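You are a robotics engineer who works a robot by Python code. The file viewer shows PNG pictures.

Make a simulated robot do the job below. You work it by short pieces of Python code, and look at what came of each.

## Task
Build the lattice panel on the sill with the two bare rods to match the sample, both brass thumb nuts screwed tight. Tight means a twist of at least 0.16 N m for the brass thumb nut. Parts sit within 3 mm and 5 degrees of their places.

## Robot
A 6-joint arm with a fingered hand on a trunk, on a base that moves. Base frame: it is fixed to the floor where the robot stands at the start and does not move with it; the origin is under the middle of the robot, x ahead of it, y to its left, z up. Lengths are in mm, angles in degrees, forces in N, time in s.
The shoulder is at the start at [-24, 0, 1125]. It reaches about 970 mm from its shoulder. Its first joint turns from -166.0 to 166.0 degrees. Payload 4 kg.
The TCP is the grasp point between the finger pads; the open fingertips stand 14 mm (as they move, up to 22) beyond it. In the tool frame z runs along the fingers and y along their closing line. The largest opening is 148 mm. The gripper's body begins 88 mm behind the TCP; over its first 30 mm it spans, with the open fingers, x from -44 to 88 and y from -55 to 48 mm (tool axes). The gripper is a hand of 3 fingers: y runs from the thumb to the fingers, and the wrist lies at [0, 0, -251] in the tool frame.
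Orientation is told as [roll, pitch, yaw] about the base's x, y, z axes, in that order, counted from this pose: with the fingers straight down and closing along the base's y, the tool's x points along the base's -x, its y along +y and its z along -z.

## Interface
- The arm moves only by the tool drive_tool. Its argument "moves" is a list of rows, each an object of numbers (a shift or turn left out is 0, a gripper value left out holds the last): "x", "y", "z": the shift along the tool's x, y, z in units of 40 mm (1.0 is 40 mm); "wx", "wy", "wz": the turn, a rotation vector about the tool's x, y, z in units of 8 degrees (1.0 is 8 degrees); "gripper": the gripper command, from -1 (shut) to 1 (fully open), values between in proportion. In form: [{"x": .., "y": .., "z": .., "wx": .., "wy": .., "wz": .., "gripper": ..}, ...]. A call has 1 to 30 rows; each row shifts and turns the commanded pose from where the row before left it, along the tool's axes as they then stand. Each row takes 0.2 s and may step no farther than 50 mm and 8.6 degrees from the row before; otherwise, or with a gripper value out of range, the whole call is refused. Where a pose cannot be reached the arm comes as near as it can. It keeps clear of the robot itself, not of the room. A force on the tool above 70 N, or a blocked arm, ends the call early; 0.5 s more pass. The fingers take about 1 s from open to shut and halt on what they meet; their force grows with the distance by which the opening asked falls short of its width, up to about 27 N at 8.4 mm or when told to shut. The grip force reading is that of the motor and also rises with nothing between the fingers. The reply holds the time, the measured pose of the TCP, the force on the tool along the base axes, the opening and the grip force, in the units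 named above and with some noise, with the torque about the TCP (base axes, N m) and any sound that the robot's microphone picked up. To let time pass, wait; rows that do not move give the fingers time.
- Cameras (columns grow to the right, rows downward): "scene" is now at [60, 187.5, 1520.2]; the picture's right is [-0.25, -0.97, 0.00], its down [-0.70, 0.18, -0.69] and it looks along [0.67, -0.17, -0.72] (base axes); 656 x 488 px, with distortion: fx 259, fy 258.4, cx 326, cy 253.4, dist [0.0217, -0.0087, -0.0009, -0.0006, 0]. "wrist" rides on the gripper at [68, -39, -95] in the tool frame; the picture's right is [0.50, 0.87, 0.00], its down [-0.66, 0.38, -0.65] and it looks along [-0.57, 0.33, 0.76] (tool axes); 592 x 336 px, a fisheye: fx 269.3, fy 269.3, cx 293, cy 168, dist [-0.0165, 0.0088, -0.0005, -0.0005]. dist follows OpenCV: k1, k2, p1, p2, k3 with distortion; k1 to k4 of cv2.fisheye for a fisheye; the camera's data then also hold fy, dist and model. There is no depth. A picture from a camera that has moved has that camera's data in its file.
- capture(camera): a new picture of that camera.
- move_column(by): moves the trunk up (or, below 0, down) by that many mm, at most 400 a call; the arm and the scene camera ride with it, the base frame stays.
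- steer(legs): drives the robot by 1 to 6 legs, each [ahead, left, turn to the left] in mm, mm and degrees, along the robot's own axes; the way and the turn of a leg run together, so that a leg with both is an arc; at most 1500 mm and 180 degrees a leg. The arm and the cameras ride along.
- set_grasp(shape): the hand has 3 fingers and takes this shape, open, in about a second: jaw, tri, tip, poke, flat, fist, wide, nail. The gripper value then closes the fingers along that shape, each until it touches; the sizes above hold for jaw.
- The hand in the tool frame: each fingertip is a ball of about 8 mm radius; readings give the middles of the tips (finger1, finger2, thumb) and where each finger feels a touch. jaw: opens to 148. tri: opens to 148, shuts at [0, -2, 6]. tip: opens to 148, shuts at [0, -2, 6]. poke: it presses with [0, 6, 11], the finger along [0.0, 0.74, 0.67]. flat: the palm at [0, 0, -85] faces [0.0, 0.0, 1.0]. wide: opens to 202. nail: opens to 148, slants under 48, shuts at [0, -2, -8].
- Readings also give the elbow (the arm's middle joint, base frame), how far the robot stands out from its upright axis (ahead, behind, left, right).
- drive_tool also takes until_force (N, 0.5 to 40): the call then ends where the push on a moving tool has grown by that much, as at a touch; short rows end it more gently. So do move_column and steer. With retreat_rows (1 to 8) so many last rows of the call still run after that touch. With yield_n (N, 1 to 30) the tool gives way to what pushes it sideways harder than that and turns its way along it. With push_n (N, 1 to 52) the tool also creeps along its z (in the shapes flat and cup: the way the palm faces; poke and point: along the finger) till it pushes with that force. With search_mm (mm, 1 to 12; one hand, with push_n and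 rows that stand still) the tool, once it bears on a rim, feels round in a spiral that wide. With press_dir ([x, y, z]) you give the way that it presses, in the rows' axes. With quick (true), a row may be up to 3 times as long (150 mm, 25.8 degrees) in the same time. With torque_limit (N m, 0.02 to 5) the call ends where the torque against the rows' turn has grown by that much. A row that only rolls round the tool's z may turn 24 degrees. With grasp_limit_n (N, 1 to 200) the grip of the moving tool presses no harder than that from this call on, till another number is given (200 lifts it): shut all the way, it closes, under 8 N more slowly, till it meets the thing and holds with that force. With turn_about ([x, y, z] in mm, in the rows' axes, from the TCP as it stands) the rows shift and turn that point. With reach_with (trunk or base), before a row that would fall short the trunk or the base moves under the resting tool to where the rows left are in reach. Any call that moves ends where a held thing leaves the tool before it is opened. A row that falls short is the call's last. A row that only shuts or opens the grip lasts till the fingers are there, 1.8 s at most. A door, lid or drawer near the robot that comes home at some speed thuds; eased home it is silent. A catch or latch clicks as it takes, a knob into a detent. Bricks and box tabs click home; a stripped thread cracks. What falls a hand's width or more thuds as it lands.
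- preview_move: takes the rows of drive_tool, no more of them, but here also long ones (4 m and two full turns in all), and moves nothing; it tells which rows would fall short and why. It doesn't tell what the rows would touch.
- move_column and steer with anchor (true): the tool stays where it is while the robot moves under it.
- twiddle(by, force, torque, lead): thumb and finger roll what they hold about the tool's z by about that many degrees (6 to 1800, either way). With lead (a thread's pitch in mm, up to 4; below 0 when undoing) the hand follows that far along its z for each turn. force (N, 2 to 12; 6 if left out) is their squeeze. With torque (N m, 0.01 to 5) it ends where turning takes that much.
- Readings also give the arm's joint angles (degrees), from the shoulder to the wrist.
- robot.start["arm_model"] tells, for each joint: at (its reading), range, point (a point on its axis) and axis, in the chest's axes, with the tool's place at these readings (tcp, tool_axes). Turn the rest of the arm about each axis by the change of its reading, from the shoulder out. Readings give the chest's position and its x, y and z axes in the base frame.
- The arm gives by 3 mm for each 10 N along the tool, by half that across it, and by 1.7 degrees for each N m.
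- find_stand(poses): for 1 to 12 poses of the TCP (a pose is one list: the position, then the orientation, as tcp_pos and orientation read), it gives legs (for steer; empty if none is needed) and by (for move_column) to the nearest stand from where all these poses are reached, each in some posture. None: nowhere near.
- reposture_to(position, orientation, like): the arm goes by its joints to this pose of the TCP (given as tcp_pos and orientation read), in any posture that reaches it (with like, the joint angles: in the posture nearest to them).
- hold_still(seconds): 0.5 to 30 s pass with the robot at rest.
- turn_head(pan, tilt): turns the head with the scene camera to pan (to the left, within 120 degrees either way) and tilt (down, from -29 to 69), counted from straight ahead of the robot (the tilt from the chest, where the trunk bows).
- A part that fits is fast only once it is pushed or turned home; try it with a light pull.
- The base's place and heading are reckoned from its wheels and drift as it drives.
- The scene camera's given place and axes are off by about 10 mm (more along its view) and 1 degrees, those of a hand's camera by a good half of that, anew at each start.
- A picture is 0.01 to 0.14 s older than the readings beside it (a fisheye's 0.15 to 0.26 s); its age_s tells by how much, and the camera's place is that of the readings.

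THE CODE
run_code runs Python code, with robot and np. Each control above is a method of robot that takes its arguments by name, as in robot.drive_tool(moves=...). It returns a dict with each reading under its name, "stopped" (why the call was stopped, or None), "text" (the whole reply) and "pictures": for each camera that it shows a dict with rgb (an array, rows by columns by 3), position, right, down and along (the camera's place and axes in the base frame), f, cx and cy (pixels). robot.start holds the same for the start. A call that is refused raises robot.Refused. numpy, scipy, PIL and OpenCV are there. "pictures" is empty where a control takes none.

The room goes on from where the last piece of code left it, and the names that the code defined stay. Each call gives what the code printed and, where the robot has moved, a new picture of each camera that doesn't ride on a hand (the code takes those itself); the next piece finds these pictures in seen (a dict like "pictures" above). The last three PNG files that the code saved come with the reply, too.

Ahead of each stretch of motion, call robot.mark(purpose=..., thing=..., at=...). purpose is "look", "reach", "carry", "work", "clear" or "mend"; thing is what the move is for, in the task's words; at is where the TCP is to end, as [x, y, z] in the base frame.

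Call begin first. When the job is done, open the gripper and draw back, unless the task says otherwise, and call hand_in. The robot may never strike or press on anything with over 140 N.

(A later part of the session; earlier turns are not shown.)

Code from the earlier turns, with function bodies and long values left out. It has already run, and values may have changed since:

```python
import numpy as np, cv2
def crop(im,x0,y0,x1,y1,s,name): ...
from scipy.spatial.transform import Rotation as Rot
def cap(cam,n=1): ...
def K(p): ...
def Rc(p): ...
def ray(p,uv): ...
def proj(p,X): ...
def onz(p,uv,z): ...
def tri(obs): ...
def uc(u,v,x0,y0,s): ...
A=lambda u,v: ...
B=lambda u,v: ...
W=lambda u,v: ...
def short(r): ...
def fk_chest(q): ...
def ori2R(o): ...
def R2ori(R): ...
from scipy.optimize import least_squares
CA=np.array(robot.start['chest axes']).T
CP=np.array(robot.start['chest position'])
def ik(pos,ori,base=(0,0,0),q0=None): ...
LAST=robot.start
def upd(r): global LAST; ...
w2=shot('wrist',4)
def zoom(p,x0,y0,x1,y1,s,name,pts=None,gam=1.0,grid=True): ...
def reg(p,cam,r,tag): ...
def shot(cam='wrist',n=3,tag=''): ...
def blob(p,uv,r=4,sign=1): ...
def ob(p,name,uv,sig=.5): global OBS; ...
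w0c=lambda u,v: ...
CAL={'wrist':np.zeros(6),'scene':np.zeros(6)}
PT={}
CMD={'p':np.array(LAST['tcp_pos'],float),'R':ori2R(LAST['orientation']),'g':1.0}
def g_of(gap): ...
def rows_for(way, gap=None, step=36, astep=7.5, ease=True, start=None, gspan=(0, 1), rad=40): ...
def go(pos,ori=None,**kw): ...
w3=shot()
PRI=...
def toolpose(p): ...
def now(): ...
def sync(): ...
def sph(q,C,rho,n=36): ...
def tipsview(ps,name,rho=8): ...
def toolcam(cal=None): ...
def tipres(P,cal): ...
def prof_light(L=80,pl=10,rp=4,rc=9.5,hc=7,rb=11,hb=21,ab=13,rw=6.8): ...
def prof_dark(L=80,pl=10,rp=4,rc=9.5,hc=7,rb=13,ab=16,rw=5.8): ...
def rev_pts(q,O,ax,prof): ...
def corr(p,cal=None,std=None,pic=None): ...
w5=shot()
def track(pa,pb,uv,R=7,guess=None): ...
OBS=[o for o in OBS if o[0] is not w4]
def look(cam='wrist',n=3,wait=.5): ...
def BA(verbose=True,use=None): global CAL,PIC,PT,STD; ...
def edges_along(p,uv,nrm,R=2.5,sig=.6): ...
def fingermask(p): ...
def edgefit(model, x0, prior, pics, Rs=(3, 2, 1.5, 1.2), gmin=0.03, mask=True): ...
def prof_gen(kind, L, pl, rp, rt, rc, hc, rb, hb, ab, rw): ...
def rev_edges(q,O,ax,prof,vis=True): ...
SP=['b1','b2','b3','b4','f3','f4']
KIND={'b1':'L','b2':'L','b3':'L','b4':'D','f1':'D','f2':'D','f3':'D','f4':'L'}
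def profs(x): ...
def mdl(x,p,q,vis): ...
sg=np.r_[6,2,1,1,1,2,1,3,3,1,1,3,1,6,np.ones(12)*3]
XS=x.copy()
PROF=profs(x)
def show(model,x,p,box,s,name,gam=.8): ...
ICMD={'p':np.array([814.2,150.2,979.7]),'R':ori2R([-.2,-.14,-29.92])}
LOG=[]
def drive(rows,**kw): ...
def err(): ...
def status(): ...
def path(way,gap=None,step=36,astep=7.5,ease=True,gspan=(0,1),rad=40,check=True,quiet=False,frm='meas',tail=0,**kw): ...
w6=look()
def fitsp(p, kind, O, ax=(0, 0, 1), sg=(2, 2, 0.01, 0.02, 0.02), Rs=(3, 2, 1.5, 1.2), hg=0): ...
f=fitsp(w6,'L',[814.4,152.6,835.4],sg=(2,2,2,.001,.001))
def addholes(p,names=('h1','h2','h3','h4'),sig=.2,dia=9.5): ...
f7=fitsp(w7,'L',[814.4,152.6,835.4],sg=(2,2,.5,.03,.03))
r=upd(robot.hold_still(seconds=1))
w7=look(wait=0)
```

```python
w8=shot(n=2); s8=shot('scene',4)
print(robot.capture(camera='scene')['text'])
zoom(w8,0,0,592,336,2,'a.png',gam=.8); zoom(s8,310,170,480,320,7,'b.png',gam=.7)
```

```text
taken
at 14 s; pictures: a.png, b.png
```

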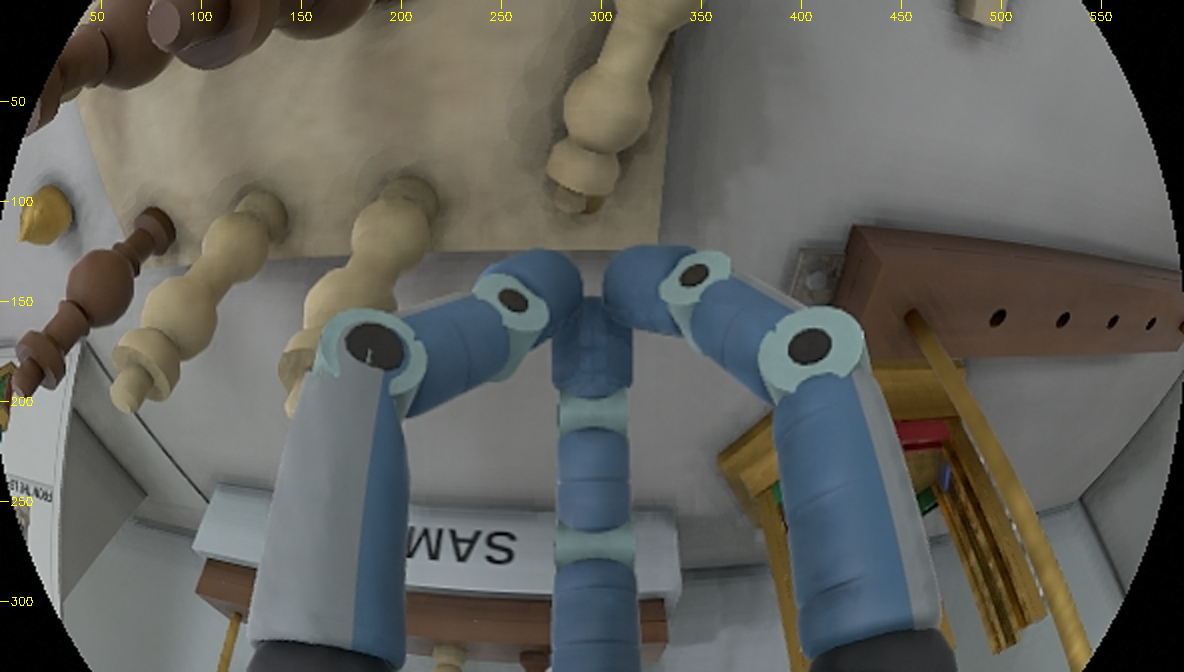

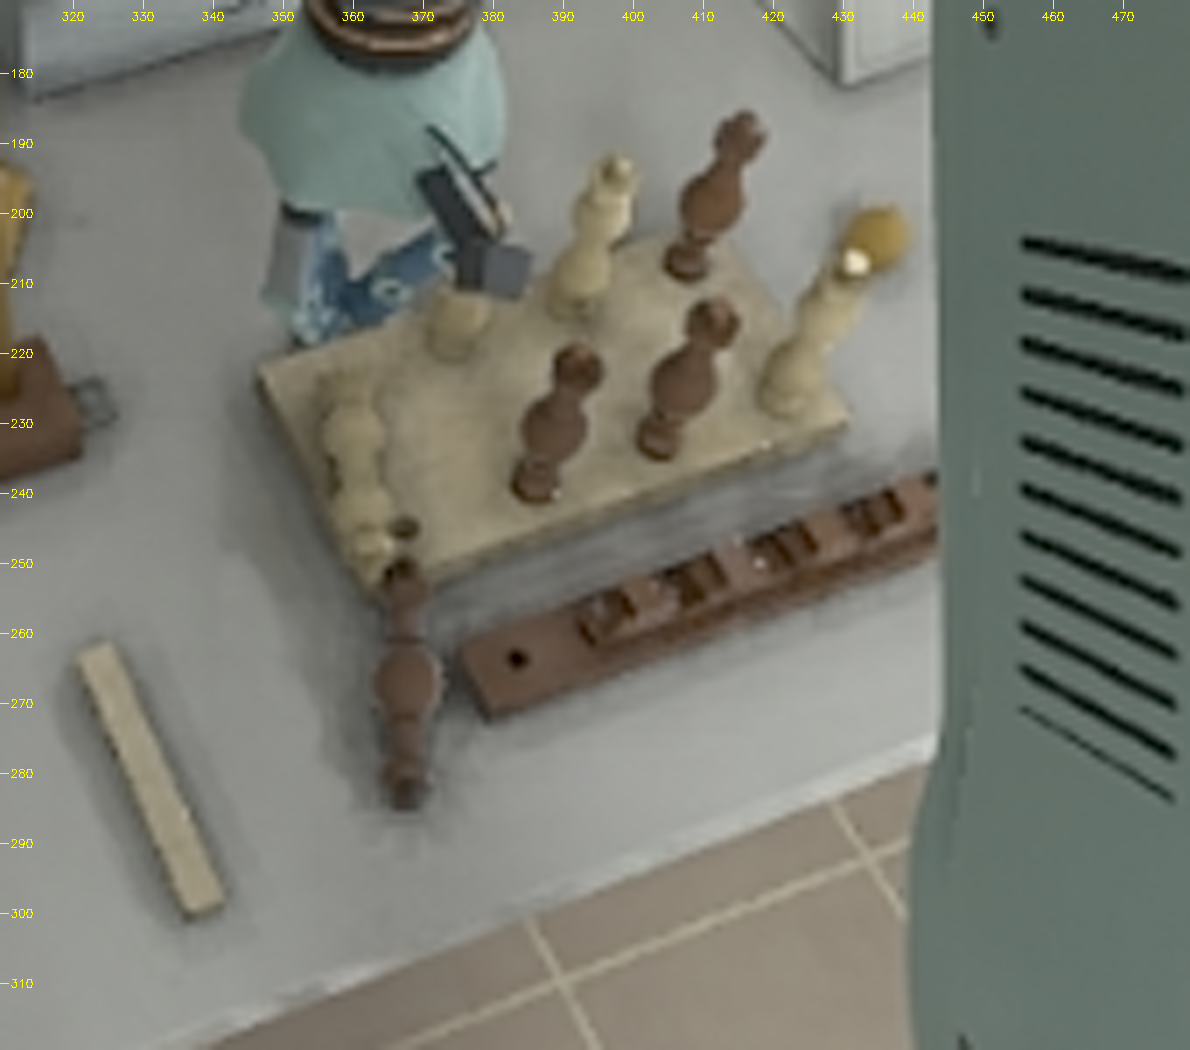

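```python
q=toolcam()
def onplane(q,uv,n,d):
    r=ray(q,uv)[0]; t=(d-q['position']@n)/(r@n); return q['position']+t*r
for nm,kn,dj in [('open',(461.5,162),(463,97.3)),('g70',(461.5,161.5),(404,116)),('g46',W(893,326),W(775,242)),('g25',W(858,332),W(740,256)),('shut',W(809,346),W(694,274))]:
    e=np.array([.866,.5,0]); n=np.array([.5,-.866,0])
    for w in (9,11):
        a=onplane(q,kn,n,w); b=onplane(q,dj,n,w); print(nm,w,'f1 knuckle r,z',round(a@e,1),round(a[2],1),'distal',round(b@e,1),round(b[2],1),end=' | ')
    print()
for nm,kn,dj in [('open',(123.5,164.3),(125.3,99)),('g46',W(283,326),W(429,269)),('g25',W(314,331),W(459,279))]:
    n=np.array([1.,0,0]); a=onplane(q,kn,n,11); b=onplane(q,dj,n,9); print(nm,'thumb',a.round(1),b.round(1))
# level hand: tool x up, z ahead turned by a
def Rlevel(a,dn=0):
    z=np.array([np.cos(np.radians(a)),np.sin(np.radians(a)),0]); x=np.array([0,0,1.]); R=np.c_[x,np.cross(z,x),z]
    return R@Rot.from_euler('y',-dn,degrees=True).as_matrix()
def ikR(pos,R,base=(372.5,230.4,.2),q0=None,dz=0):
    Rb=Rot.from_euler('z',base[2],degrees=True).as_matrix()
    P=Rb@CP+np.array([base[0],base[1],dz]); C=Rb@CA; idx=[0,1,3,4,5,6]
    def f(x):
        q=np.zeros(7);q[idx]=x;p,Rr,_=fk_chest(q)
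        return np.r_[(C@p+P-pos),200*Rot.from_matrix(C@Rr@R.T).as_rotvec()]
    s=least_squares(f,np.array([-20,40,110,0,-60,90.]) if q0 is None else np.array(q0,float)); q=np.zeros(7); q[idx]=s.x
    pts=[(C@a+P).round() for a in fk_chest(q)[2]]
    return s.x.round(0), round(np.linalg.norm(s.fun),1),pts[3],pts[5]
for z in(908,1016):
  for y in(504,450,396,341):
    for a in (0,-20,20): print(z,y,a,ikR(np.array([857,y,z]),Rlevel(a)))
```

```text
open 9 f1 knuckle r,z 60.1 -44.0 distal 76.5 -16.4 | open 11 f1 knuckle r,z 59.4 -45.7 distal 75.2 -19.0 | 
g70 9 f1 knuckle r,z 60.2 -43.8 distal 52.2 -12.1 | g70 11 f1 knuckle r,z 59.5 -45.5 distal 51.8 -14.8 | 
g46 9 f1 knuckle r,z 55.8 -41.8 distal 45.5 -10.5 | g46 11 f1 knuckle r,z 55.3 -43.5 distal 45.3 -13.3 | 
g25 9 f1 knuckle r,z 50.5 -40.0 distal 38.2 -10.0 | g25 11 f1 knuckle r,z 50.2 -41.8 distal 38.2 -12.8 | 
shut 9 f1 knuckle r,z 42.7 -38.6 distal 28.4 -9.2 | shut 11 f1 knuckle r,z 42.6 -40.4 distal 28.7 -12.0 | 
open thumb [ 11.  -61.3 -46.6] [  9.  -76.6 -16.5]
g46 thumb [ 11.  -56.9 -43.4] [  9.  -39.7 -14.9]
g25 thumb [ 11.  -52.5 -41.9] [  9.  -33.8 -14.1]
908 504 0 (array([-44.,  59., 119.,  44., -96.,  88.]), np.float64(0.0), array([ 612.,  466., 1254.]), array([606., 504., 908.]))
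908 504 -20 (array([-50.,  61., 105.,  69., -92.,  79.]), np.float64(0.0), array([ 588.,  497., 1241.]), array([621., 590., 908.]))
908 504 20 (array([ -32.,   58.,  126.,   12., -101.,   88.]), np.float64(0.0), array([ 653.,  410., 1254.]), array([621., 418., 908.]))
908 450 0 (array([ -37.,   58.,  125.,   38., -100.,   92.]), np.float64(0.0), array([ 635.,  437., 1254.]), array([606., 450., 908.]))
908 450 -20 (array([-45.,  59., 113.,  65., -94.,  85.]), np.float64(0.0), array([ 606.,  475., 1250.]), array([621., 536., 908.]))
908 450 20 (array([ -24.,   58.,  130.,    4., -105.,   88.]), np.float64(0.0), array([ 675.,  368., 1251.]), array([621., 364., 908.]))
908 396 0 (array([ -30.,   58.,  130.,   31., -104.,   94.]), np.float64(0.0), array([ 660.,  400., 1252.]), array([606., 396., 908.]))
908 396 -20 (array([-40.,  58., 119.,  60., -96.,  91.]), np.float64(0.0), array([ 627.,  448., 1254.]), array([621., 482., 908.]))
908 396 20 (array([ -15.,   58.,  133.,   -5., -108.,   86.]), np.float64(0.0), array([ 693.,  317., 1248.]), array([621., 310., 908.]))
908 341 0 (array([ -21.,   58.,  134.,   22., -109.,   94.]), np.float64(0.0), array([ 683.,  353., 1247.]), array([606., 341., 908.]))
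908 341 -20 (array([-33.,  58., 125.,  54., -99.,  95.]), np.float64(0.0), array([ 650.,  415., 1254.]), array([621., 427., 908.]))
908 341 20 (array([  -5.,   58.,  135.,  -16., -109.,   84.]), np.float64(0.0), array([ 704.,  259., 1246.]), array([621., 255., 908.]))
1016 504 0 (array([-45.,  41., 127.,  45., -89.,  82.]), np.float64(0.0), array([ 574.,  427., 1353.]), array([ 606.,  504., 1016.]))
1016 504 -20 (array([-51.,  46., 112.,  70., -90.,  72.]), np.float64(0.0), array([ 561.,  461., 1333.]), array([ 621.,  590., 1016.]))
1016 504 20 (array([-33.,  39., 135.,  13., -91.,  86.]), np.float64(0.0), array([ 603.,  376., 1361.]), array([ 621.,  418., 1016.]))
1016 450 0 (array([-39.,  40., 133.,  39., -92.,  86.]), np.float64(0.0), array([ 589.,  400., 1360.]), array([ 606.,  450., 1016.]))
1016 450 -20 (array([-47.,  43., 121.,  66., -91.,  77.]), np.float64(0.0), array([ 572.,  437., 1346.]), array([ 621.,  536., 1016.]))
1016 450 20 (array([-25.,  38., 139.,   5., -94.,  87.]), np.float64(0.0), array([ 618.,  341., 1363.]), array([ 621.,  364., 1016.]))
1016 396 0 (array([-31.,  38., 139.,  31., -95.,  89.]), np.float64(0.0), array([ 606.,  368., 1363.]), array([ 606.,  396., 1016.]))
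1016 396 -20 (array([-41.,  41., 128.,  61., -92.,  82.]), np.float64(0.0), array([ 586.,  411., 1355.]), array([ 621.,  482., 1016.]))
1016 396 20 (array([-15.,  38., 143.,  -5., -97.,  87.]), np.float64(0.0), array([ 631.,  300., 1363.]), array([ 621.,  310., 1016.]))
1016 341 0 (array([-22.,  38., 143.,  22., -99.,  90.]), np.float64(0.0), array([ 623.,  329., 1363.]), array([ 606.,  341., 1016.]))
1016 341 -20 (array([-34.,  39., 134.,  54., -93.,  87.]), np.float64(0.0), array([ 601.,  381., 1360.]), array([ 621.,  427., 1016.]))
1016 341 20 (array([ -5.,  37., 144., -15., -99.,  87.]), np.float64(0.0), array([ 639.,  253., 1363.]), array([ 621.,  255., 1016.]))
at 14 s; pictures: none, as the robot has not moved
```

```python
print(onz(corr(s8),[(359,225),(362.5,249),(367,250.5)],848).round(), onz(corr(s8),[(367.7,267),(367.5,283)],835).round())
robot.mark(purpose='mend',thing='toppled light spindle',at=[785,160,860])
r=path([((813,154,975),(0,0,-30)),((785,160,985),(0,0,-179))],gap=50,gspan=(.1,.6),astep=8.2,rad=20,frm='cmd')
print(r['fingertips'])
w9=look(); status(); print(LAST['fingertips'])
zoom(w9,0,0,592,336,2,'a.png',gam=.8)
```

```text
[[802. 150. 848.]
 [722. 177. 848.]
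 [712. 167. 848.]] [[669. 185. 835.]
 [625. 207. 835.]]
t 18.7 stop None | pose [785.4 160.9 985.6] [ 1.3000e-01  1.0000e-01 -1.7903e+02] err [ 0.4   0.95  0.57 -0.13 -0.11 -0.03] F [-0.2, -0.3, 0.3] T [-0.01, 0.01, 0.01] gap 50.0 0.1
[[30.2, 17.1, 5.7], [-29.1, 16.0, 6.2], [0.0, -33.3, 6.0]]
t 19.2 stop None | pose [785.4 161.  985.6] [ 1.3000e-01  1.0000e-01 -1.7896e+02] err [ 0.44  0.97  0.57 -0.13 -0.11  0.04] F [-0.2, -0.2, -1.4] T [0.01, -0.03, 0.0] gap 50.0 0.1
[[30.2, 17.1, 5.7], [-29.1, 16.0, 6.2], [0.0, -33.3, 6.0]]
at 19 s; pictures: scene, a.png
```

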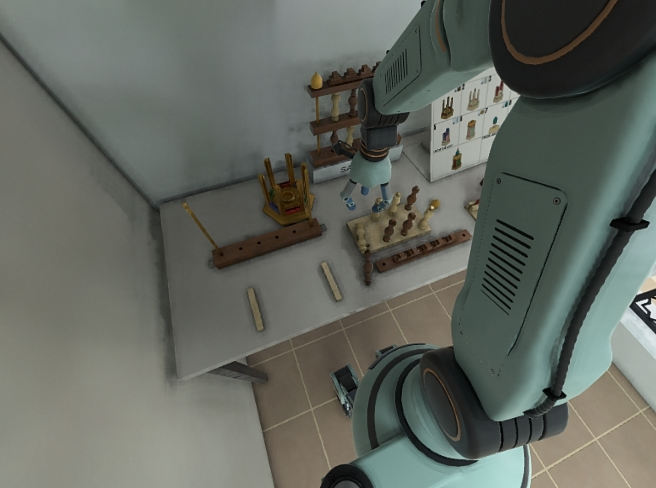

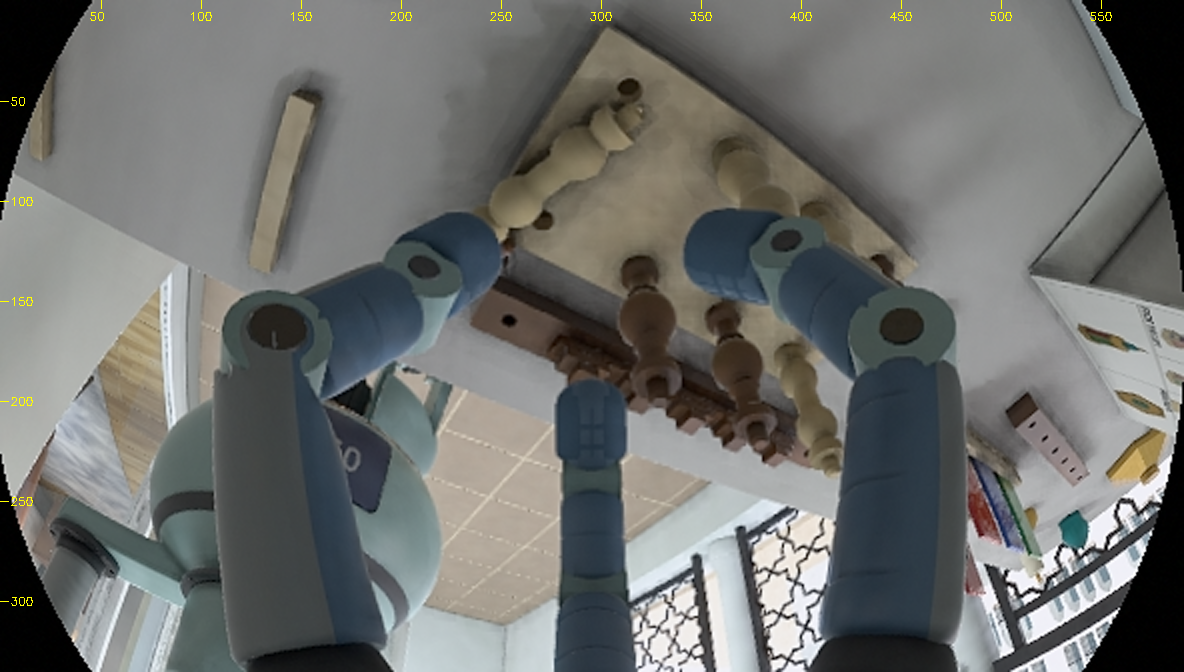

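```python
q=corr(w9)
pts=np.vstack([proj(q,[PT['tL'],PT['f3'],PT['f4'],[814.4,152.6,835.6],[733,153,835.6]]),rev_pts(q,[732.1,32.6,835.4],[0,0,1],PROF['D']),rev_pts(q,[731.4,-28,835.4],[0,0,1],PROF['L']),rev_pts(q,[732.8,92.8,835.4],[0,0,1],PROF['D'])])
zoom(w9,215,5,345,180,7,'a.png',gam=.7,pts=pts); zoom(w9,295,115,435,250,8,'b.png',gam=.7,pts=pts)
```

```text
at 19 s; pictures: a.png, b.png
```

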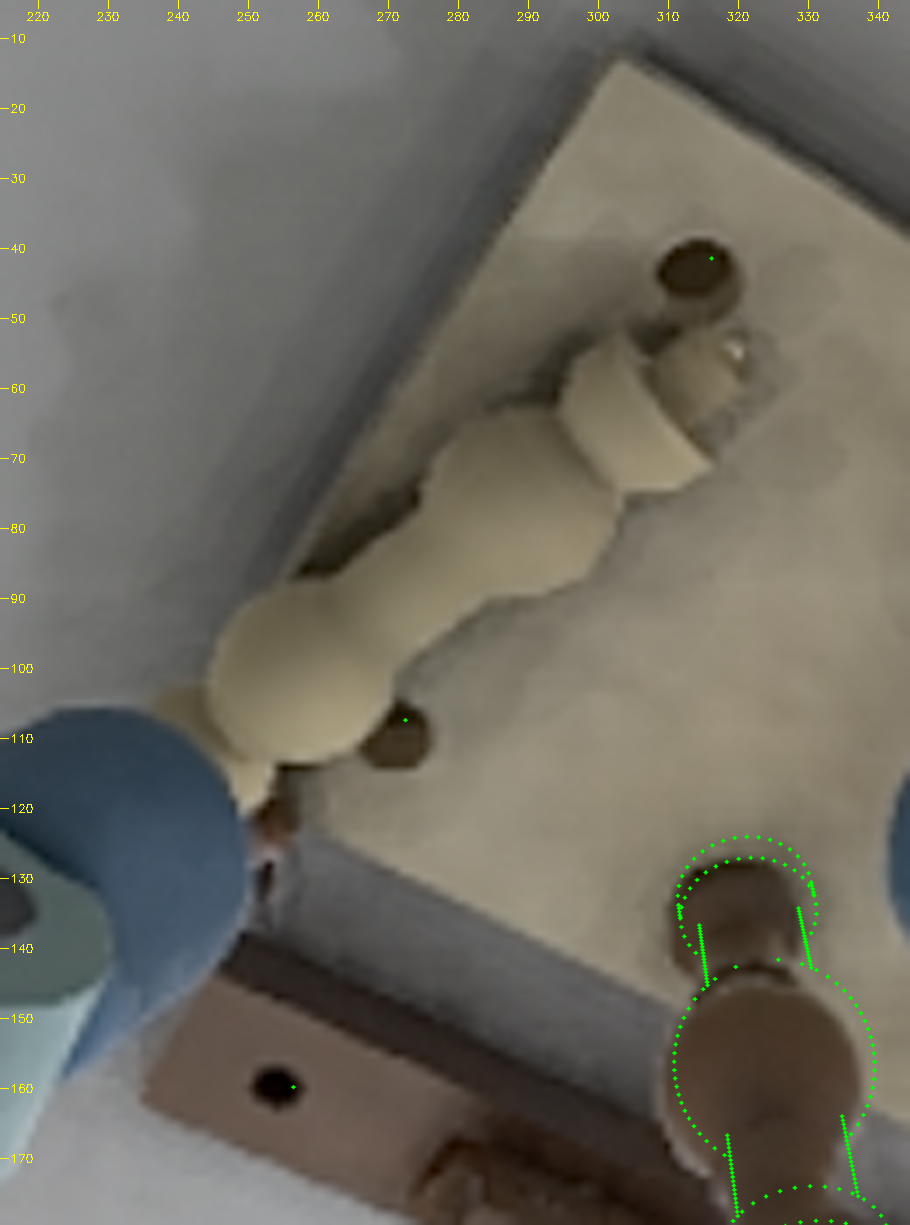

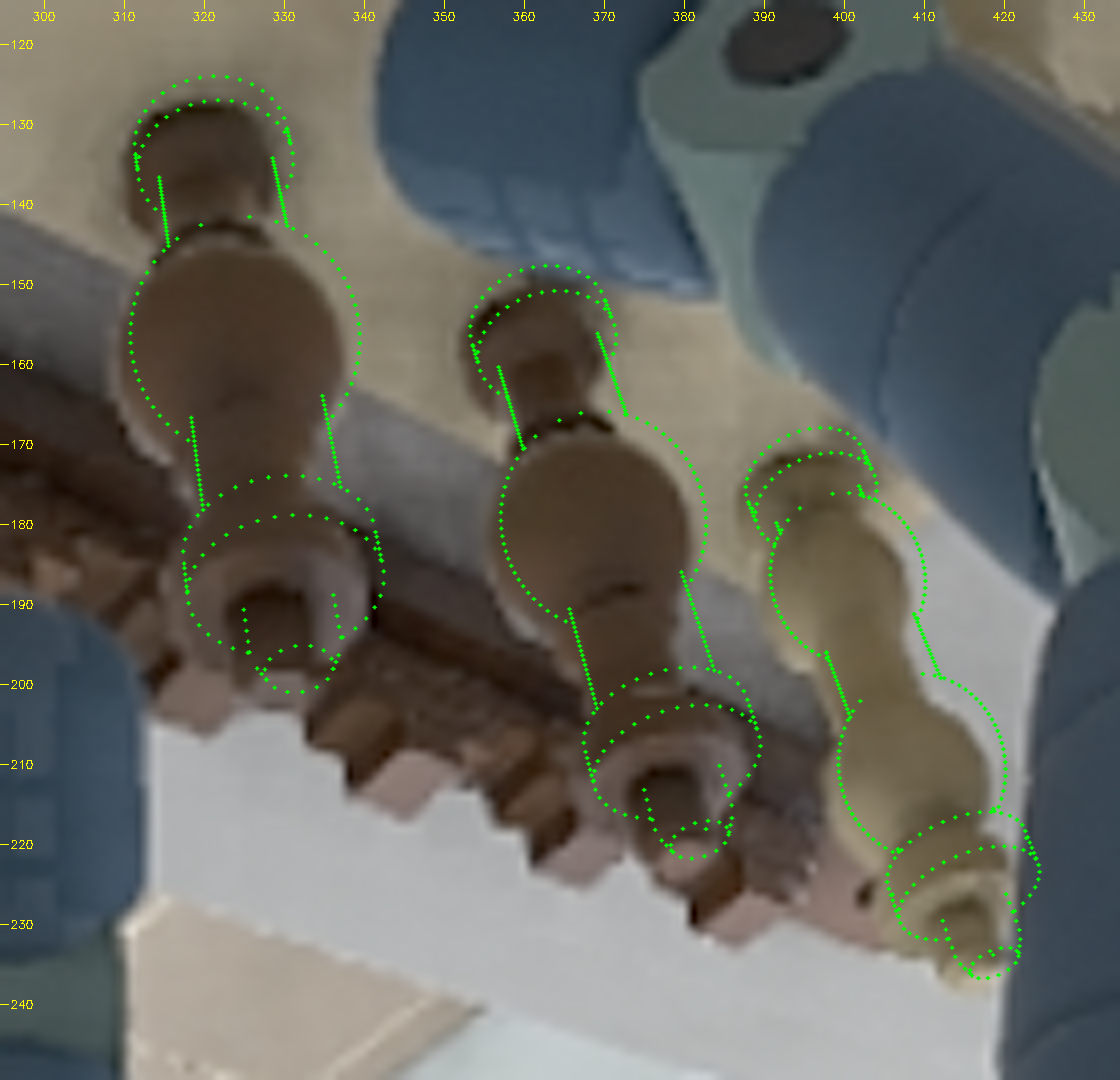

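```python
HM=42.8
SPXY={'b1':(814.4,152.6),'b2':(813.4,92),'b3':(812.6,31.6),'b4':(812.2,-29.2),'f1':(733.5,153),'f2':(732.8,92.8),'f3':(732.1,32.6),'f4':(731.4,-28)}
for n,v in SPXY.items(): PT['m'+n]=np.r_[v,835.4+HM]
def addsp(p,names,Rs=(4,3,2,1.5,1.2),sig=.3):
    for n in names:
        f=fitsp(p,KIND[n],PT['m'+n]-[0,0,HM],sg=(4,4,1,1e-3,1e-3),Rs=Rs); q=corr(p); uv=proj(q,f['O']+[0,0,HM])[0]
        print(p['id'],n,(uv-proj(q,PT['m'+n])[0]).round(2),f['inf'],end=' | '); ob(p,'m'+n,uv,sig)
    print()
w8['ps']=(.03,.2)
addsp(w2,['b1','b2','b3','b4','f1','f2','f3','f4'],Rs=(2,1.5,1.2))
addsp(w3,['b1','b2','b3','b4','f4']); addsp(w5,['b1','b2','b3','b4','f4']); addsp(w6,['b1','b3','b4']); addsp(w8,['b2','b3','b4']); addsp(w9,['f2','f3','f4'])
addholes(w8)
OBS=[o for o in OBS if o[1] not in SP]
PRI[-1]=lambda P,c:np.r_[[(P['m'+n][2]-P['mb1'][2])/.2 for n in SPXY],
   np.concatenate([(P['m'+a+'1']-2*P['m'+a+'2']+P['m'+a+'3'])[:2]/.7 for a in 'bf']),np.concatenate([(P['m'+a+'2']-2*P['m'+a+'3']+P['m'+a+'4'])[:2]/.7 for a in 'bf'])]
ob(w9,'tL',blob(w9,(254,160),6),.3)
ob(w9,'blkBL',(303.3,12.3),.6); ob(w6,'blkBL',(326,127),.6); ob(w5,'blkBL',(324.8,82.7),.6); ob(w3,'blkBL',(303.6,66.4),.6); ob(w8,'blkBL',(328.3,124.7),.6)
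ob(w9,'hb1',(314.6,44.8),.5); PT['hb1']=np.array([814.4,152.6,835.6]); PRI.append(lambda P,c:np.r_[(P['hb1']-P['mb1'])[:2]/.4,(P['hb1'][2]-P['blkBL'][2])/.2])
_=BA()
```

```text
1 b1 [-0.03  0.13] (186, 0.23) | 1 b2 [0.02 0.69] (177, 0.33) | 1 b3 [ 0.02 -0.01] (175, 0.3) | 1 b4 [0.13 0.69] (176, 0.34) | 1 f1 [-0.01  0.77] (160, 0.38) | 1 f2 [-0.1  1.1] (147, 0.33) | 1 f3 [-0.14  0.97] (137, 0.24) | 1 f4 [-0.27  1.19] (126, 0.46) | 
5 b1 [-0.17  0.14] (146, 0.21) | 5 b2 [-0.15  0.27] (162, 0.2) | 5 b3 [0.13 0.16] (191, 0.22) | 5 b4 [-0.03  0.38] (225, 0.21) | 5 f4 [-0.09  0.62] (187, 0.24) | 
8 b1 [ 0.08 -0.09] (173, 0.26) | 8 b2 [ 0.23 -0.06] (146, 0.25) | 8 b3 [-0.06 -0.16] (214, 0.19) | 8 b4 [-0.17 -0.26] (242, 0.2) | 8 f4 [-0.25 -0.2 ] (154, 0.14) | 
9 b1 [-0.25  0.18] (206, 0.26) | 9 b3 [-0.57  0.2 ] (273, 0.23) | 9 b4 [-0.39  0.01] (216, 0.25) | 
12 b2 [-0.08 -0.04] (173, 0.16) | 12 b3 [-0.55 -0.21] (268, 0.23) | 12 b4 [-0.41 -0.33] (228, 0.27) | 
14 f2 [-2.04  3.09] (233, 0.36) | 14 f3 [-1.73  2.9 ] (245, 0.37) | 14 f4 [-1.85  2.6 ] (264, 0.2) | 
h1 [0.01 0.04] h2 [ 0.2 -0.2] h3 [ 0.24 -0.31] h4 [ 0.36 -0.32] 
cost 26.7 n 418
wrist [ 0.1   0.34  0.47 -1.63 -1.83 -3.93] [0.07 0.1  0.08 0.32 0.67 0.91]
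scene [-0.77 -0.12  0.4  -0.87  4.42 -1.51] [0.31 0.27 0.18 3.92 4.46 3.43]
{0: [1.46, 5.44, 0.31]}
pic 8 wrist [ 0.02  0.01 -0.02 -0.06  0.03 -0.08]
pic 9 wrist [ 0.02  0.    0.01 -0.18  0.11  0.19]
pic 12 wrist [-0.03 -0.   -0.01  0.19 -0.13 -0.07]
pic 14 wrist [ 0.   -0.01  0.01  0.05 -0.04 -0.07]
blkBL [833.2 177.8 837.1] [0.5 0.3 1.4]
h1 [857.5 505.7 848.1] [0.8 1.3 1.3]
h2 [856.6 451.3 848.1] [0.7 1.1 1.3]
h3 [855.8 396.9 848.1] [0.6 0.9 1.3]
h4 [855.  342.4 848.1] [0.6 0.7 1.3]
hb1 [812.1 152.7 837.1] [0.4 0.4 1.4]
mb1 [812.  152.7 881.3] [0.3 0.2 1.1]
mb2 [811.   92.7 881.3] [0.3 0.3 1.1]
mb3 [810.2  32.6 881.3] [0.4 0.5 1.1]
mb4 [809.7 -27.6 881.3] [0.4 0.7 1.1]
mf1 [731.9 154.1 881.3] [0.6 0.6 1.1]
mf2 [731.2  94.  881.4] [0.4 0.4 1.1]
mf3 [730.4  33.7 881.4] [0.4 0.5 1.1]
mf4 [729.7 -26.6 881.4] [0.5 0.6 1.1]
nut1 [ 793.9 -124.2  830.3] [1.3 2.  2.6]
nut2 [ 694.3 -665.3  827.5] [ 9.9 12.4 12.1]
postFL [932.7 352.9 968. ] [6.6 5.  7.5]
postFR [931.9 288.3 966.3] [6.3 3.9 6.5]
rodL [858.3 560.2 848.1] [0.9 1.5 1.3]
rodLtop [ 858.3  560.1 1071.1] [0.9 1.5 1.2]
rodR [854.2 288.  848.1] [0.6 0.6 1.3]
rodRtop [ 854.1  288.  1071.2] [0.6 0.6 1.2]
tL [660.1 138.5 833.9] [0.6 0.5 1.2]
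tR [ 655.3 -132.4  834.2] [2.6 1.2 3.4]
[]
at 19 s; pictures: none, as the robot has not moved
```

```python
VIS={w5['id']:['b1','b2','b3','b4','f4'],w6['id']:['b1','b3','b4'],w8['id']:['b2','b3','b4'],w9['id']:['f2','f3','f4']}
def mdl(x,p,q,vis):
    pr=profs(x); o=[rev_edges(q,PT['m'+n]+[0,0,x[13]-x[0]/2],[0,0,1],pr[KIND[n]],vis) for n in VIS[p['id']]]
    return [np.concatenate(a) for a in zip(*o)]
x0=np.r_[XS[:13],0]; x0[0]=84.5; x0[5]=7; x0[12]=6.5
x,sd,inf,T=edgefit(mdl,x0,lambda x:(x-x0)/sg[:14],[w5,w6,w8,w9],Rs=(2,1.5,1.2))
print(x.round(2),sd.round(1),inf); XS=x.copy(); PROF=profs(x); SL=x[0]
def fitfree(ps,kind,C,ax,sg=(4,4,4,.1,.1),Rs=(4,3,2,1.5,1.2)):
    ax=np.array(ax,float)/np.linalg.norm(ax); u=np.cross(ax,[0,0,1] if abs(ax[2])<.8 else [0,1,0]); u/=np.linalg.norm(u); v=np.cross(u,ax); x0=np.r_[C,0,0]
    def A_(x): a=ax+x[3]*u+x[4]*v; return a/np.linalg.norm(a)
    def m(x,p,q,vis):
        a=A_(x); s=1 if a@(q['position']-x[:3])>0 or abs(ax[2])>.8 else -1
        return rev_edges(q,x[:3]-s*a*SL/2,s*a,PROF[kind],vis)
    x,sd,inf,T=edgefit(m,x0,lambda x:(x-x0)/np.array(sg),ps,Rs=Rs)
    return dict(C=x[:3],ax=A_(x),x=x,sd=sd,inf=inf,m=m)
b_far=onz(corr(w9),(289.3,76.5),850)[0]; b_near=onz(corr(w9),(257.7,100.5),850)[0]; print(b_far,b_near,onz(corr(w8),W(608,104),850))
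fl=fitfree([w8,w9],'L',(b_far+b_near)/2,b_far-b_near,Rs=(3,2,1.5,1.2)); print(fl['C'].round(1),fl['ax'].round(3),fl['sd'].round(2),fl['inf'])
show(fl['m'],fl['x'],w9,(225,30,335,135),8,'a.png');_=show(fl['m'],fl['x'],w8,(255,0,355,115),8,'b.png')
show(mdl,XS,w6,(0,80,150,215),8,'c.png');
```

```text
[8.535e+01 1.129e+01 4.870e+00 3.360e+00 1.037e+01 6.490e+00 1.208e+01
 2.359e+01 1.356e+01 7.440e+00 1.379e+01 1.533e+01 6.270e+00 3.000e-02] [0.1 0.1 0.1 0.1 0.  0.1 0.  0.1 0.2 0.1 0.1 0.3 0.1 0.1] (3100, 0.22)
[776.87040754 158.67413287 850.        ] [740.41175531 172.33184092 850.        ] [[775.96172699 158.86513296 850.        ]]
[759.1 165.3 850.1] [ 0.939 -0.343 -0.006] [0.1  0.07 0.22 0.   0.01] (397, 0.28)
at 19 s; pictures: a.png, b.png, c.png
```

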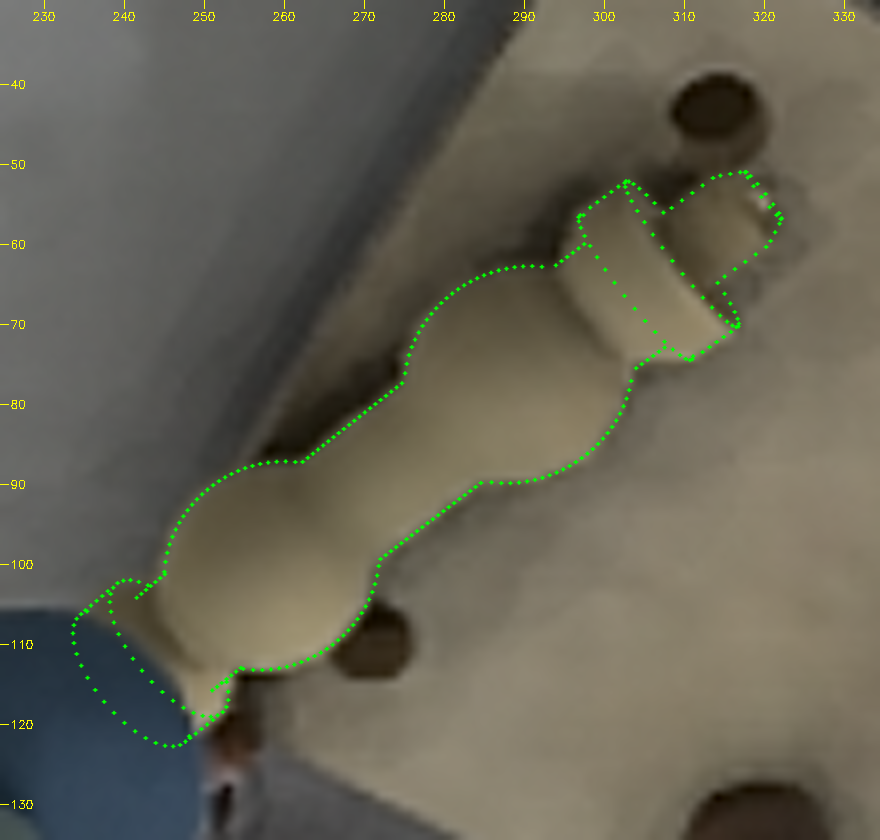

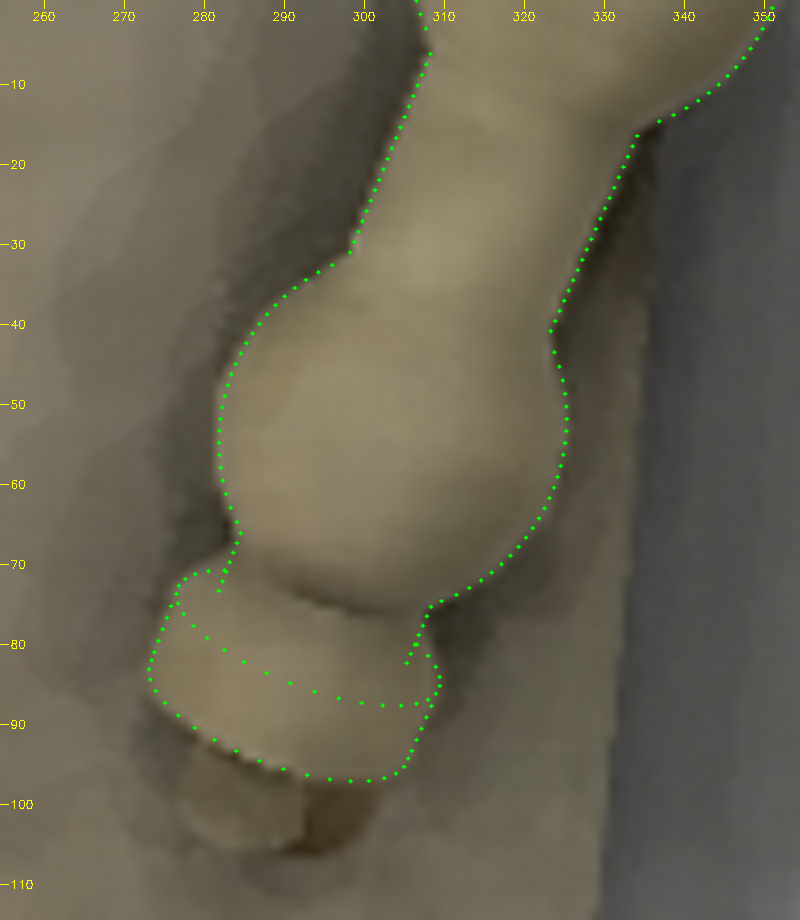

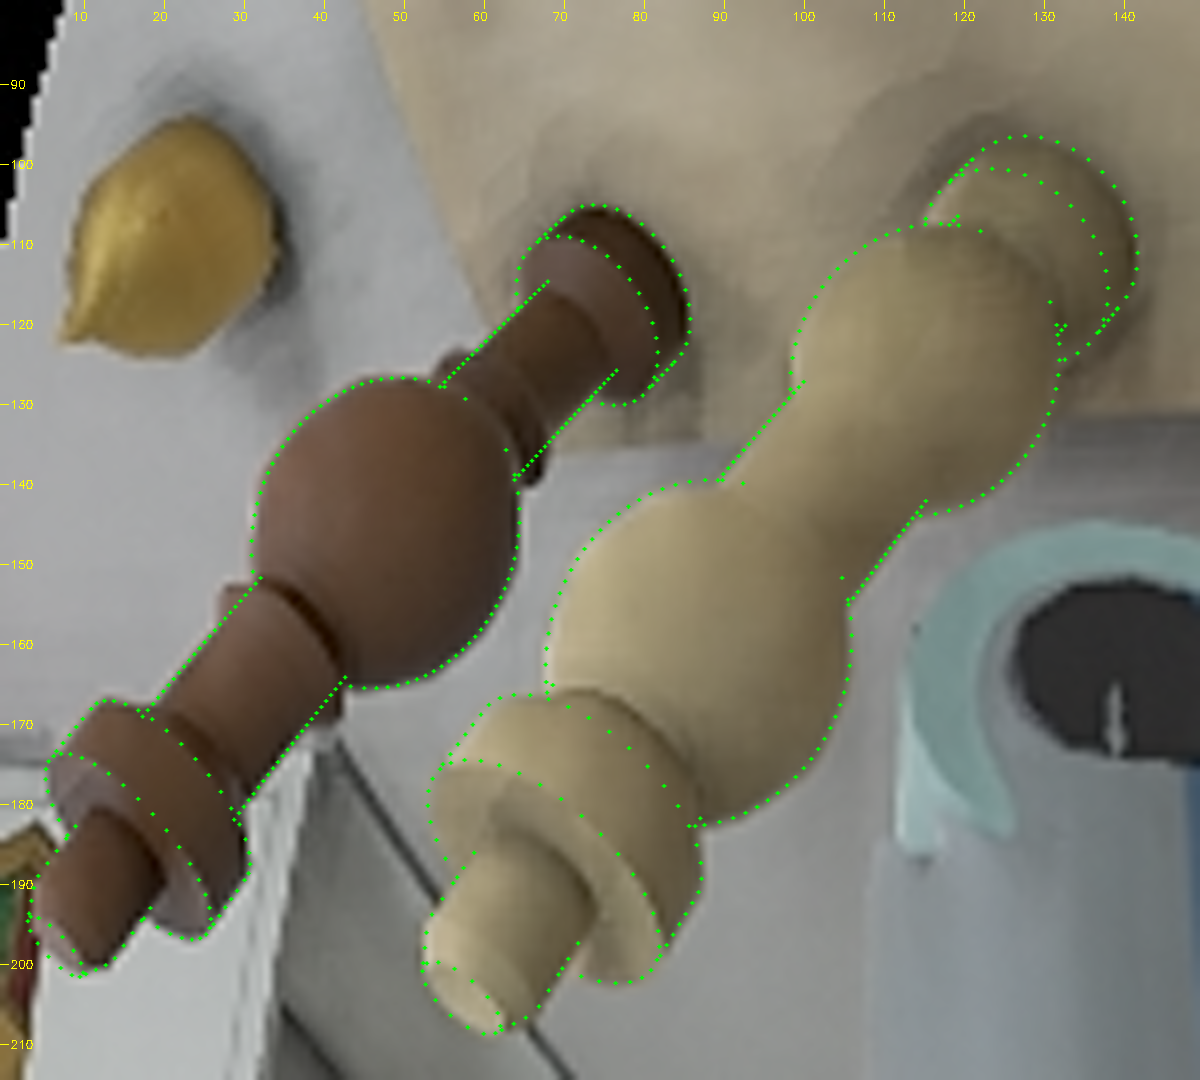

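```python
def Rz_(a): return Rot.from_euler('z',a,degrees=True).as_matrix()
a=fl['ax'].copy(); a[2]=0; a/=np.linalg.norm(a)
zt=np.array([0,0,-1.]); Ra=np.c_[a,np.cross(zt,a),zt]
Rg=Ra@Rz_(4)      # spindle runs along tool (cos4,-sin4)
print(Rg.T@a,R2ori(Rg))
Pb=fl['C']+a*(SL/2-24.3)     # point of the axis opposite the thumb
Pg=Pb-Rg@np.array([0,-4.6,6]); print(Pg)
Ph=Pg+Rg@np.array([0,2.8,0])
r=path([(Ph+[0,0,45],Rg),(Ph+[0,0,14],Rg)],step=26,rad=20,frm='cmd',grasp_limit_n=200)
w10=look(); status()
f2_=fitfree([w8,w9,w10],'L',fl['C'],fl['ax'],Rs=(2,1.5,1.2)); print(f2_['C'].round(1),f2_['ax'].round(3),f2_['inf'])
f3_=fitfree([w10],'L',fl['C'],fl['ax'],sg=(3,3,.1,.1,.001),Rs=(3,2,1.5,1.2)); print(f3_['C'].round(1),f3_['ax'].round(3),f3_['inf'])
zoom(w10,0,0,592,336,2,'a.png',gam=.8); _=show(f2_['m'],f2_['x'],w10,(170,50,400,250),5,'b.png')
```

```text
[ 0.99756405 -0.06975647  0.        ] [  0.           0.         155.91890718]
[774.44149091 154.81304303 856.1177611 ]
t 20.9 stop None | pose [774.4 153.  870.2] [-3.000e-02  4.000e-02  1.558e+02] err [ 1.07  0.78  0.12  0.01 -0.04 -0.12] F [0.4, 0.4, 0.1] T [0.04, 0.02, 0.0] gap 50.0 0.0
t 21.4 stop None | pose [774.2 153.1 870.6] [-4.0000e-02  9.0000e-02  1.5584e+02] err [ 0.87  0.8   0.45 -0.   -0.1  -0.08] F [-0.9, -0.6, -0.2] T [-0.01, 0.01, -0.01] gap 50.0 0.0
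[758.8 165.5 850.7] [ 0.94  -0.342 -0.009] (633, 0.37)
[759.5 165.8 852.4] [ 0.941 -0.338 -0.005] (253, 0.29)
at 21 s; pictures: scene, a.png, b.png
```

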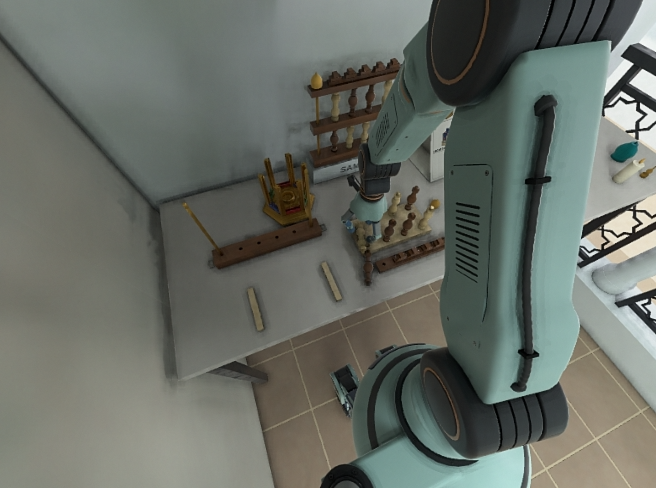

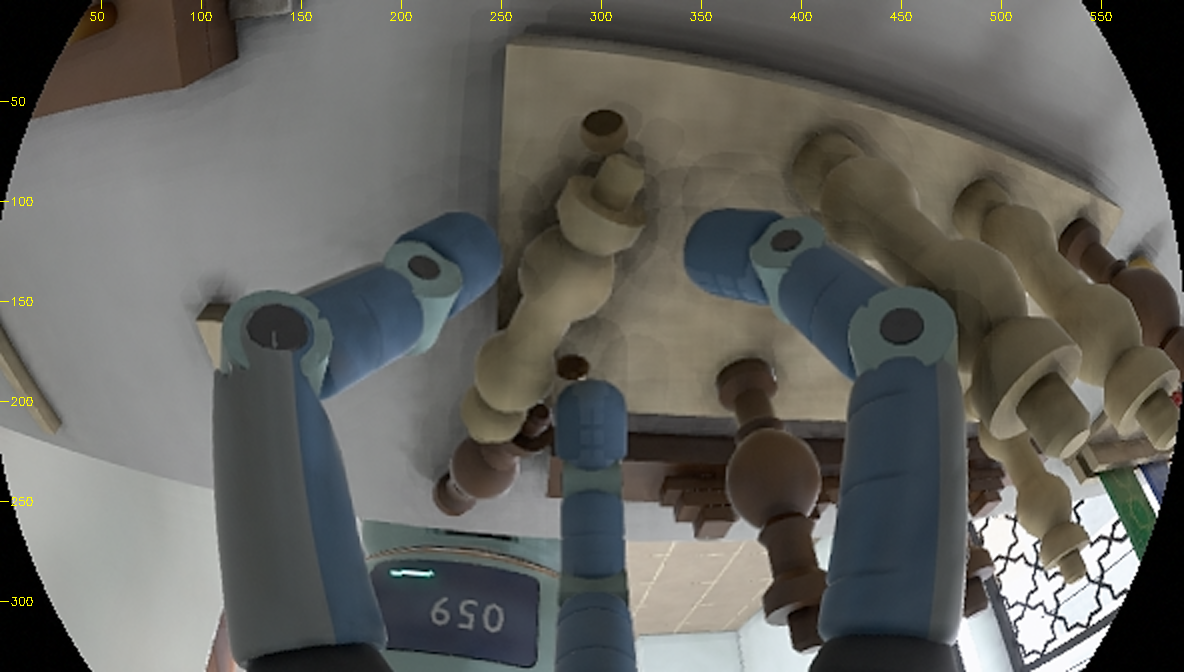

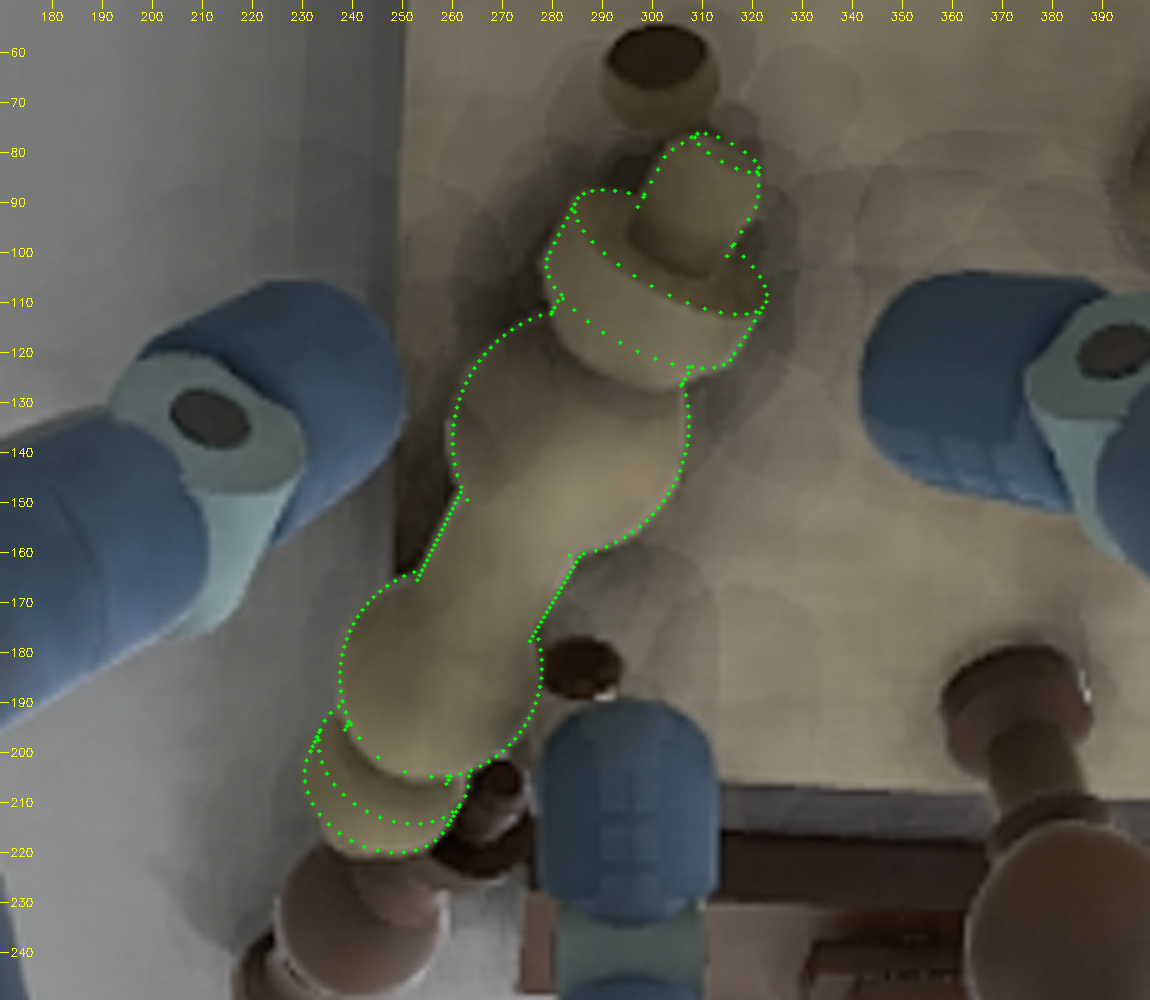

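```python
def wrows(deltas,R=None,**extra):
    R=ICMD['R'] if R is None else R
    return [dict(zip('xyz',[float(v) for v in R.T@np.array(d,float)/40]),**extra) for d in deltas]
p,R=now(); dxy=np.r_[(Ph+[-.2,.2,0]-p)[:2],0]; print(dxy)
r=drive(wrows([dxy*.5+[0,0,-4],dxy*.5+[0,0,-4],[0,0,-3.5],[0,0,-2.5]]+[[0,0,-1]]*8),until_force=2.5); print(r['text']); status()
```

```text
[-1.0688256 -0.5989203  0.       ]
t: 23.5
tcp_pos: [774.3, 150.7, 854.3]
orientation: [0.1, -0.1, 155.8]
wrist_force: [0.0, -0.2, 0.8]
torque: [0.0, 0.0, 0.0]
finger_gap: 50.2
finger_force: 0.1
shape: jaw
fingertips: [[30.2, 17.1, 5.7], [-29.1, 16.0, 6.2], [0.0, -33.3, 6.0]]
touch: [[28.4, 15.2, 14.7], -, -]
joint angles: [10.7, 29.0, 0.0, 118.8, 3.2, 24.7, 100.8]
elbow: [599.6, 191.2, 1401.9]
joints allow a turn about the tool's z of: [70.0, -270.0]
trunk travel left (down, up): [-275.0, 42.0]
robot x, y, heading: [378.1, 227.8, 0.1]
stands out: [508.0, 278.0, 351.0, 260.0]
chest position: [318.8, 230.7, 1128.8]
chest axes: [[0.9912, 0.0034, -0.1322], [-0.0034, 1.0, 0.0], [0.1322, 0.0005, 0.9912]]
head pan, tilt: [-22.1, 60.1]
stopped in row 8: the force on the tool changed by as much as was asked; the commanded pose now lies on the row's line, as far along as the tool got
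t 23.5 stop stopped in row 8: the force on the tool changed by as much as was asked; the commanded pose now lies on the row's line, as far along as the tool got | pose [774.  151.2 855.8] [ -0.     0.16 155.85] err [ 0.  0.  0. -0.  0.  0.] F [0.0, -0.2, 0.8] T [0.0, 0.0, 0.0] gap 50.2 0.1
at 24 s; pictures: scene
```

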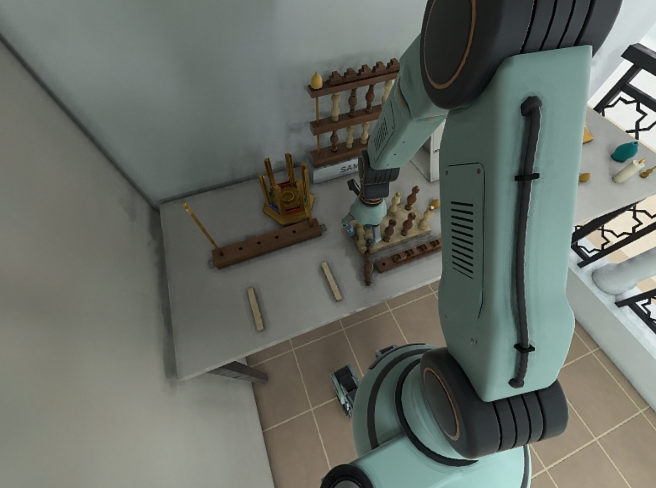

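```python
w11=look()
PRI.append(lambda P,c:(P['mb1'][2]-SL/2-841.0)/.4)
addsp(w10,['b2','b3','f2']); ob(w10,'blkBL',W(506,45),.6); ob(w10,'hb1',(302,65.3),.5)
_=BA(verbose=['h1','h4','mb1','mf4','rodRtop','tL','blkBL','hb1']); print(tipres(PT,CAL).round(1))
f3_=fitfree([w8,w9,w10,w11],'L',fl['C']+[0,0,3],fl['ax'],Rs=(3,2,1.5,1.2)); print(f3_['C'].round(1),f3_['ax'].round(3),f3_['inf'])
f4_=fitfree([w11],'L',f3_['C'],f3_['ax'],sg=(3,3,.01,.1,.001),Rs=(3,2,1.5,1.2)); print(f4_['C'].round(1),f4_['ax'].round(3),f4_['inf'])
t,R=toolpose(w11); print('in tool',R.T@(f4_['C']-t),R.T@f4_['ax'])
_=show(f3_['m'],f3_['x'],w11,(170,50,400,250),5,'b.png'); tipsview([w11,w5],'a.png',rho=9)
```

```text
15 b2 [-0.35 -2.9 ] (98, 0.31) | 15 b3 [ 2.23 -0.15] (202, 0.27) | 15 f2 [0.46 1.35] (218, 0.32) | 
cost 46.8 n 435
wrist [ 0.16  0.18  0.42 -0.96 -0.43 -4.18] [0.07 0.09 0.08 0.27 0.36 0.55]
scene [-0.78  0.08  0.37 -3.41  2.91 -0.29] [0.3  0.27 0.18 3.91 4.37 3.34]
{0: [2.27, 7.16, 0.3]}
pic 9 wrist [ 0.02  0.    0.02 -0.19  0.07  0.36]
pic 12 wrist [-0.03 -0.01 -0.    0.19 -0.1   0.05]
pic 14 wrist [-0.01 -0.01  0.02  0.07 -0.15 -0.03]
pic 15 wrist [ 0.01 -0.01 -0.01 -0.05 -0.05 -0.14]
blkBL [832.2 177.6 841.2] [0.3 0.2 0.7]
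h1 [858.1 504.6 849. ] [0.8 1.3 0.9]
h4 [855.7 342.2 849. ] [0.6 0.7 0.9]
hb1 [812.1 152.8 841.3] [0.3 0.2 0.8]
mb1 [812.2 152.9 883.3] [0.2 0.2 0.4]
mf4 [730.1 -25.7 883.4] [0.4 0.6 0.5]
rodRtop [ 854.7  288.1 1071.8] [0.6 0.6 0.8]
tL [660.6 138.5 836.3] [0.6 0.5 0.8]
[(14, 'blkBL', [-0.4, 0.77])]
[-1.2 -1.1 -0.3 -0.5 -1.6 -1.5 -1.6  0.3 -1.  -0.8 -0.5  0.7]
[759.1 165.3 853.6] [ 0.94  -0.34  -0.002] (875, 0.32)
[759.2 164.9 853.6] [ 0.94  -0.34  -0.002] (252, 0.32)
in tool [-18.99636555  -6.38196111   2.11564728] [ 0.99723321 -0.07420921  0.00434861]
at 24 s; pictures: scene, b.png, a.png
```

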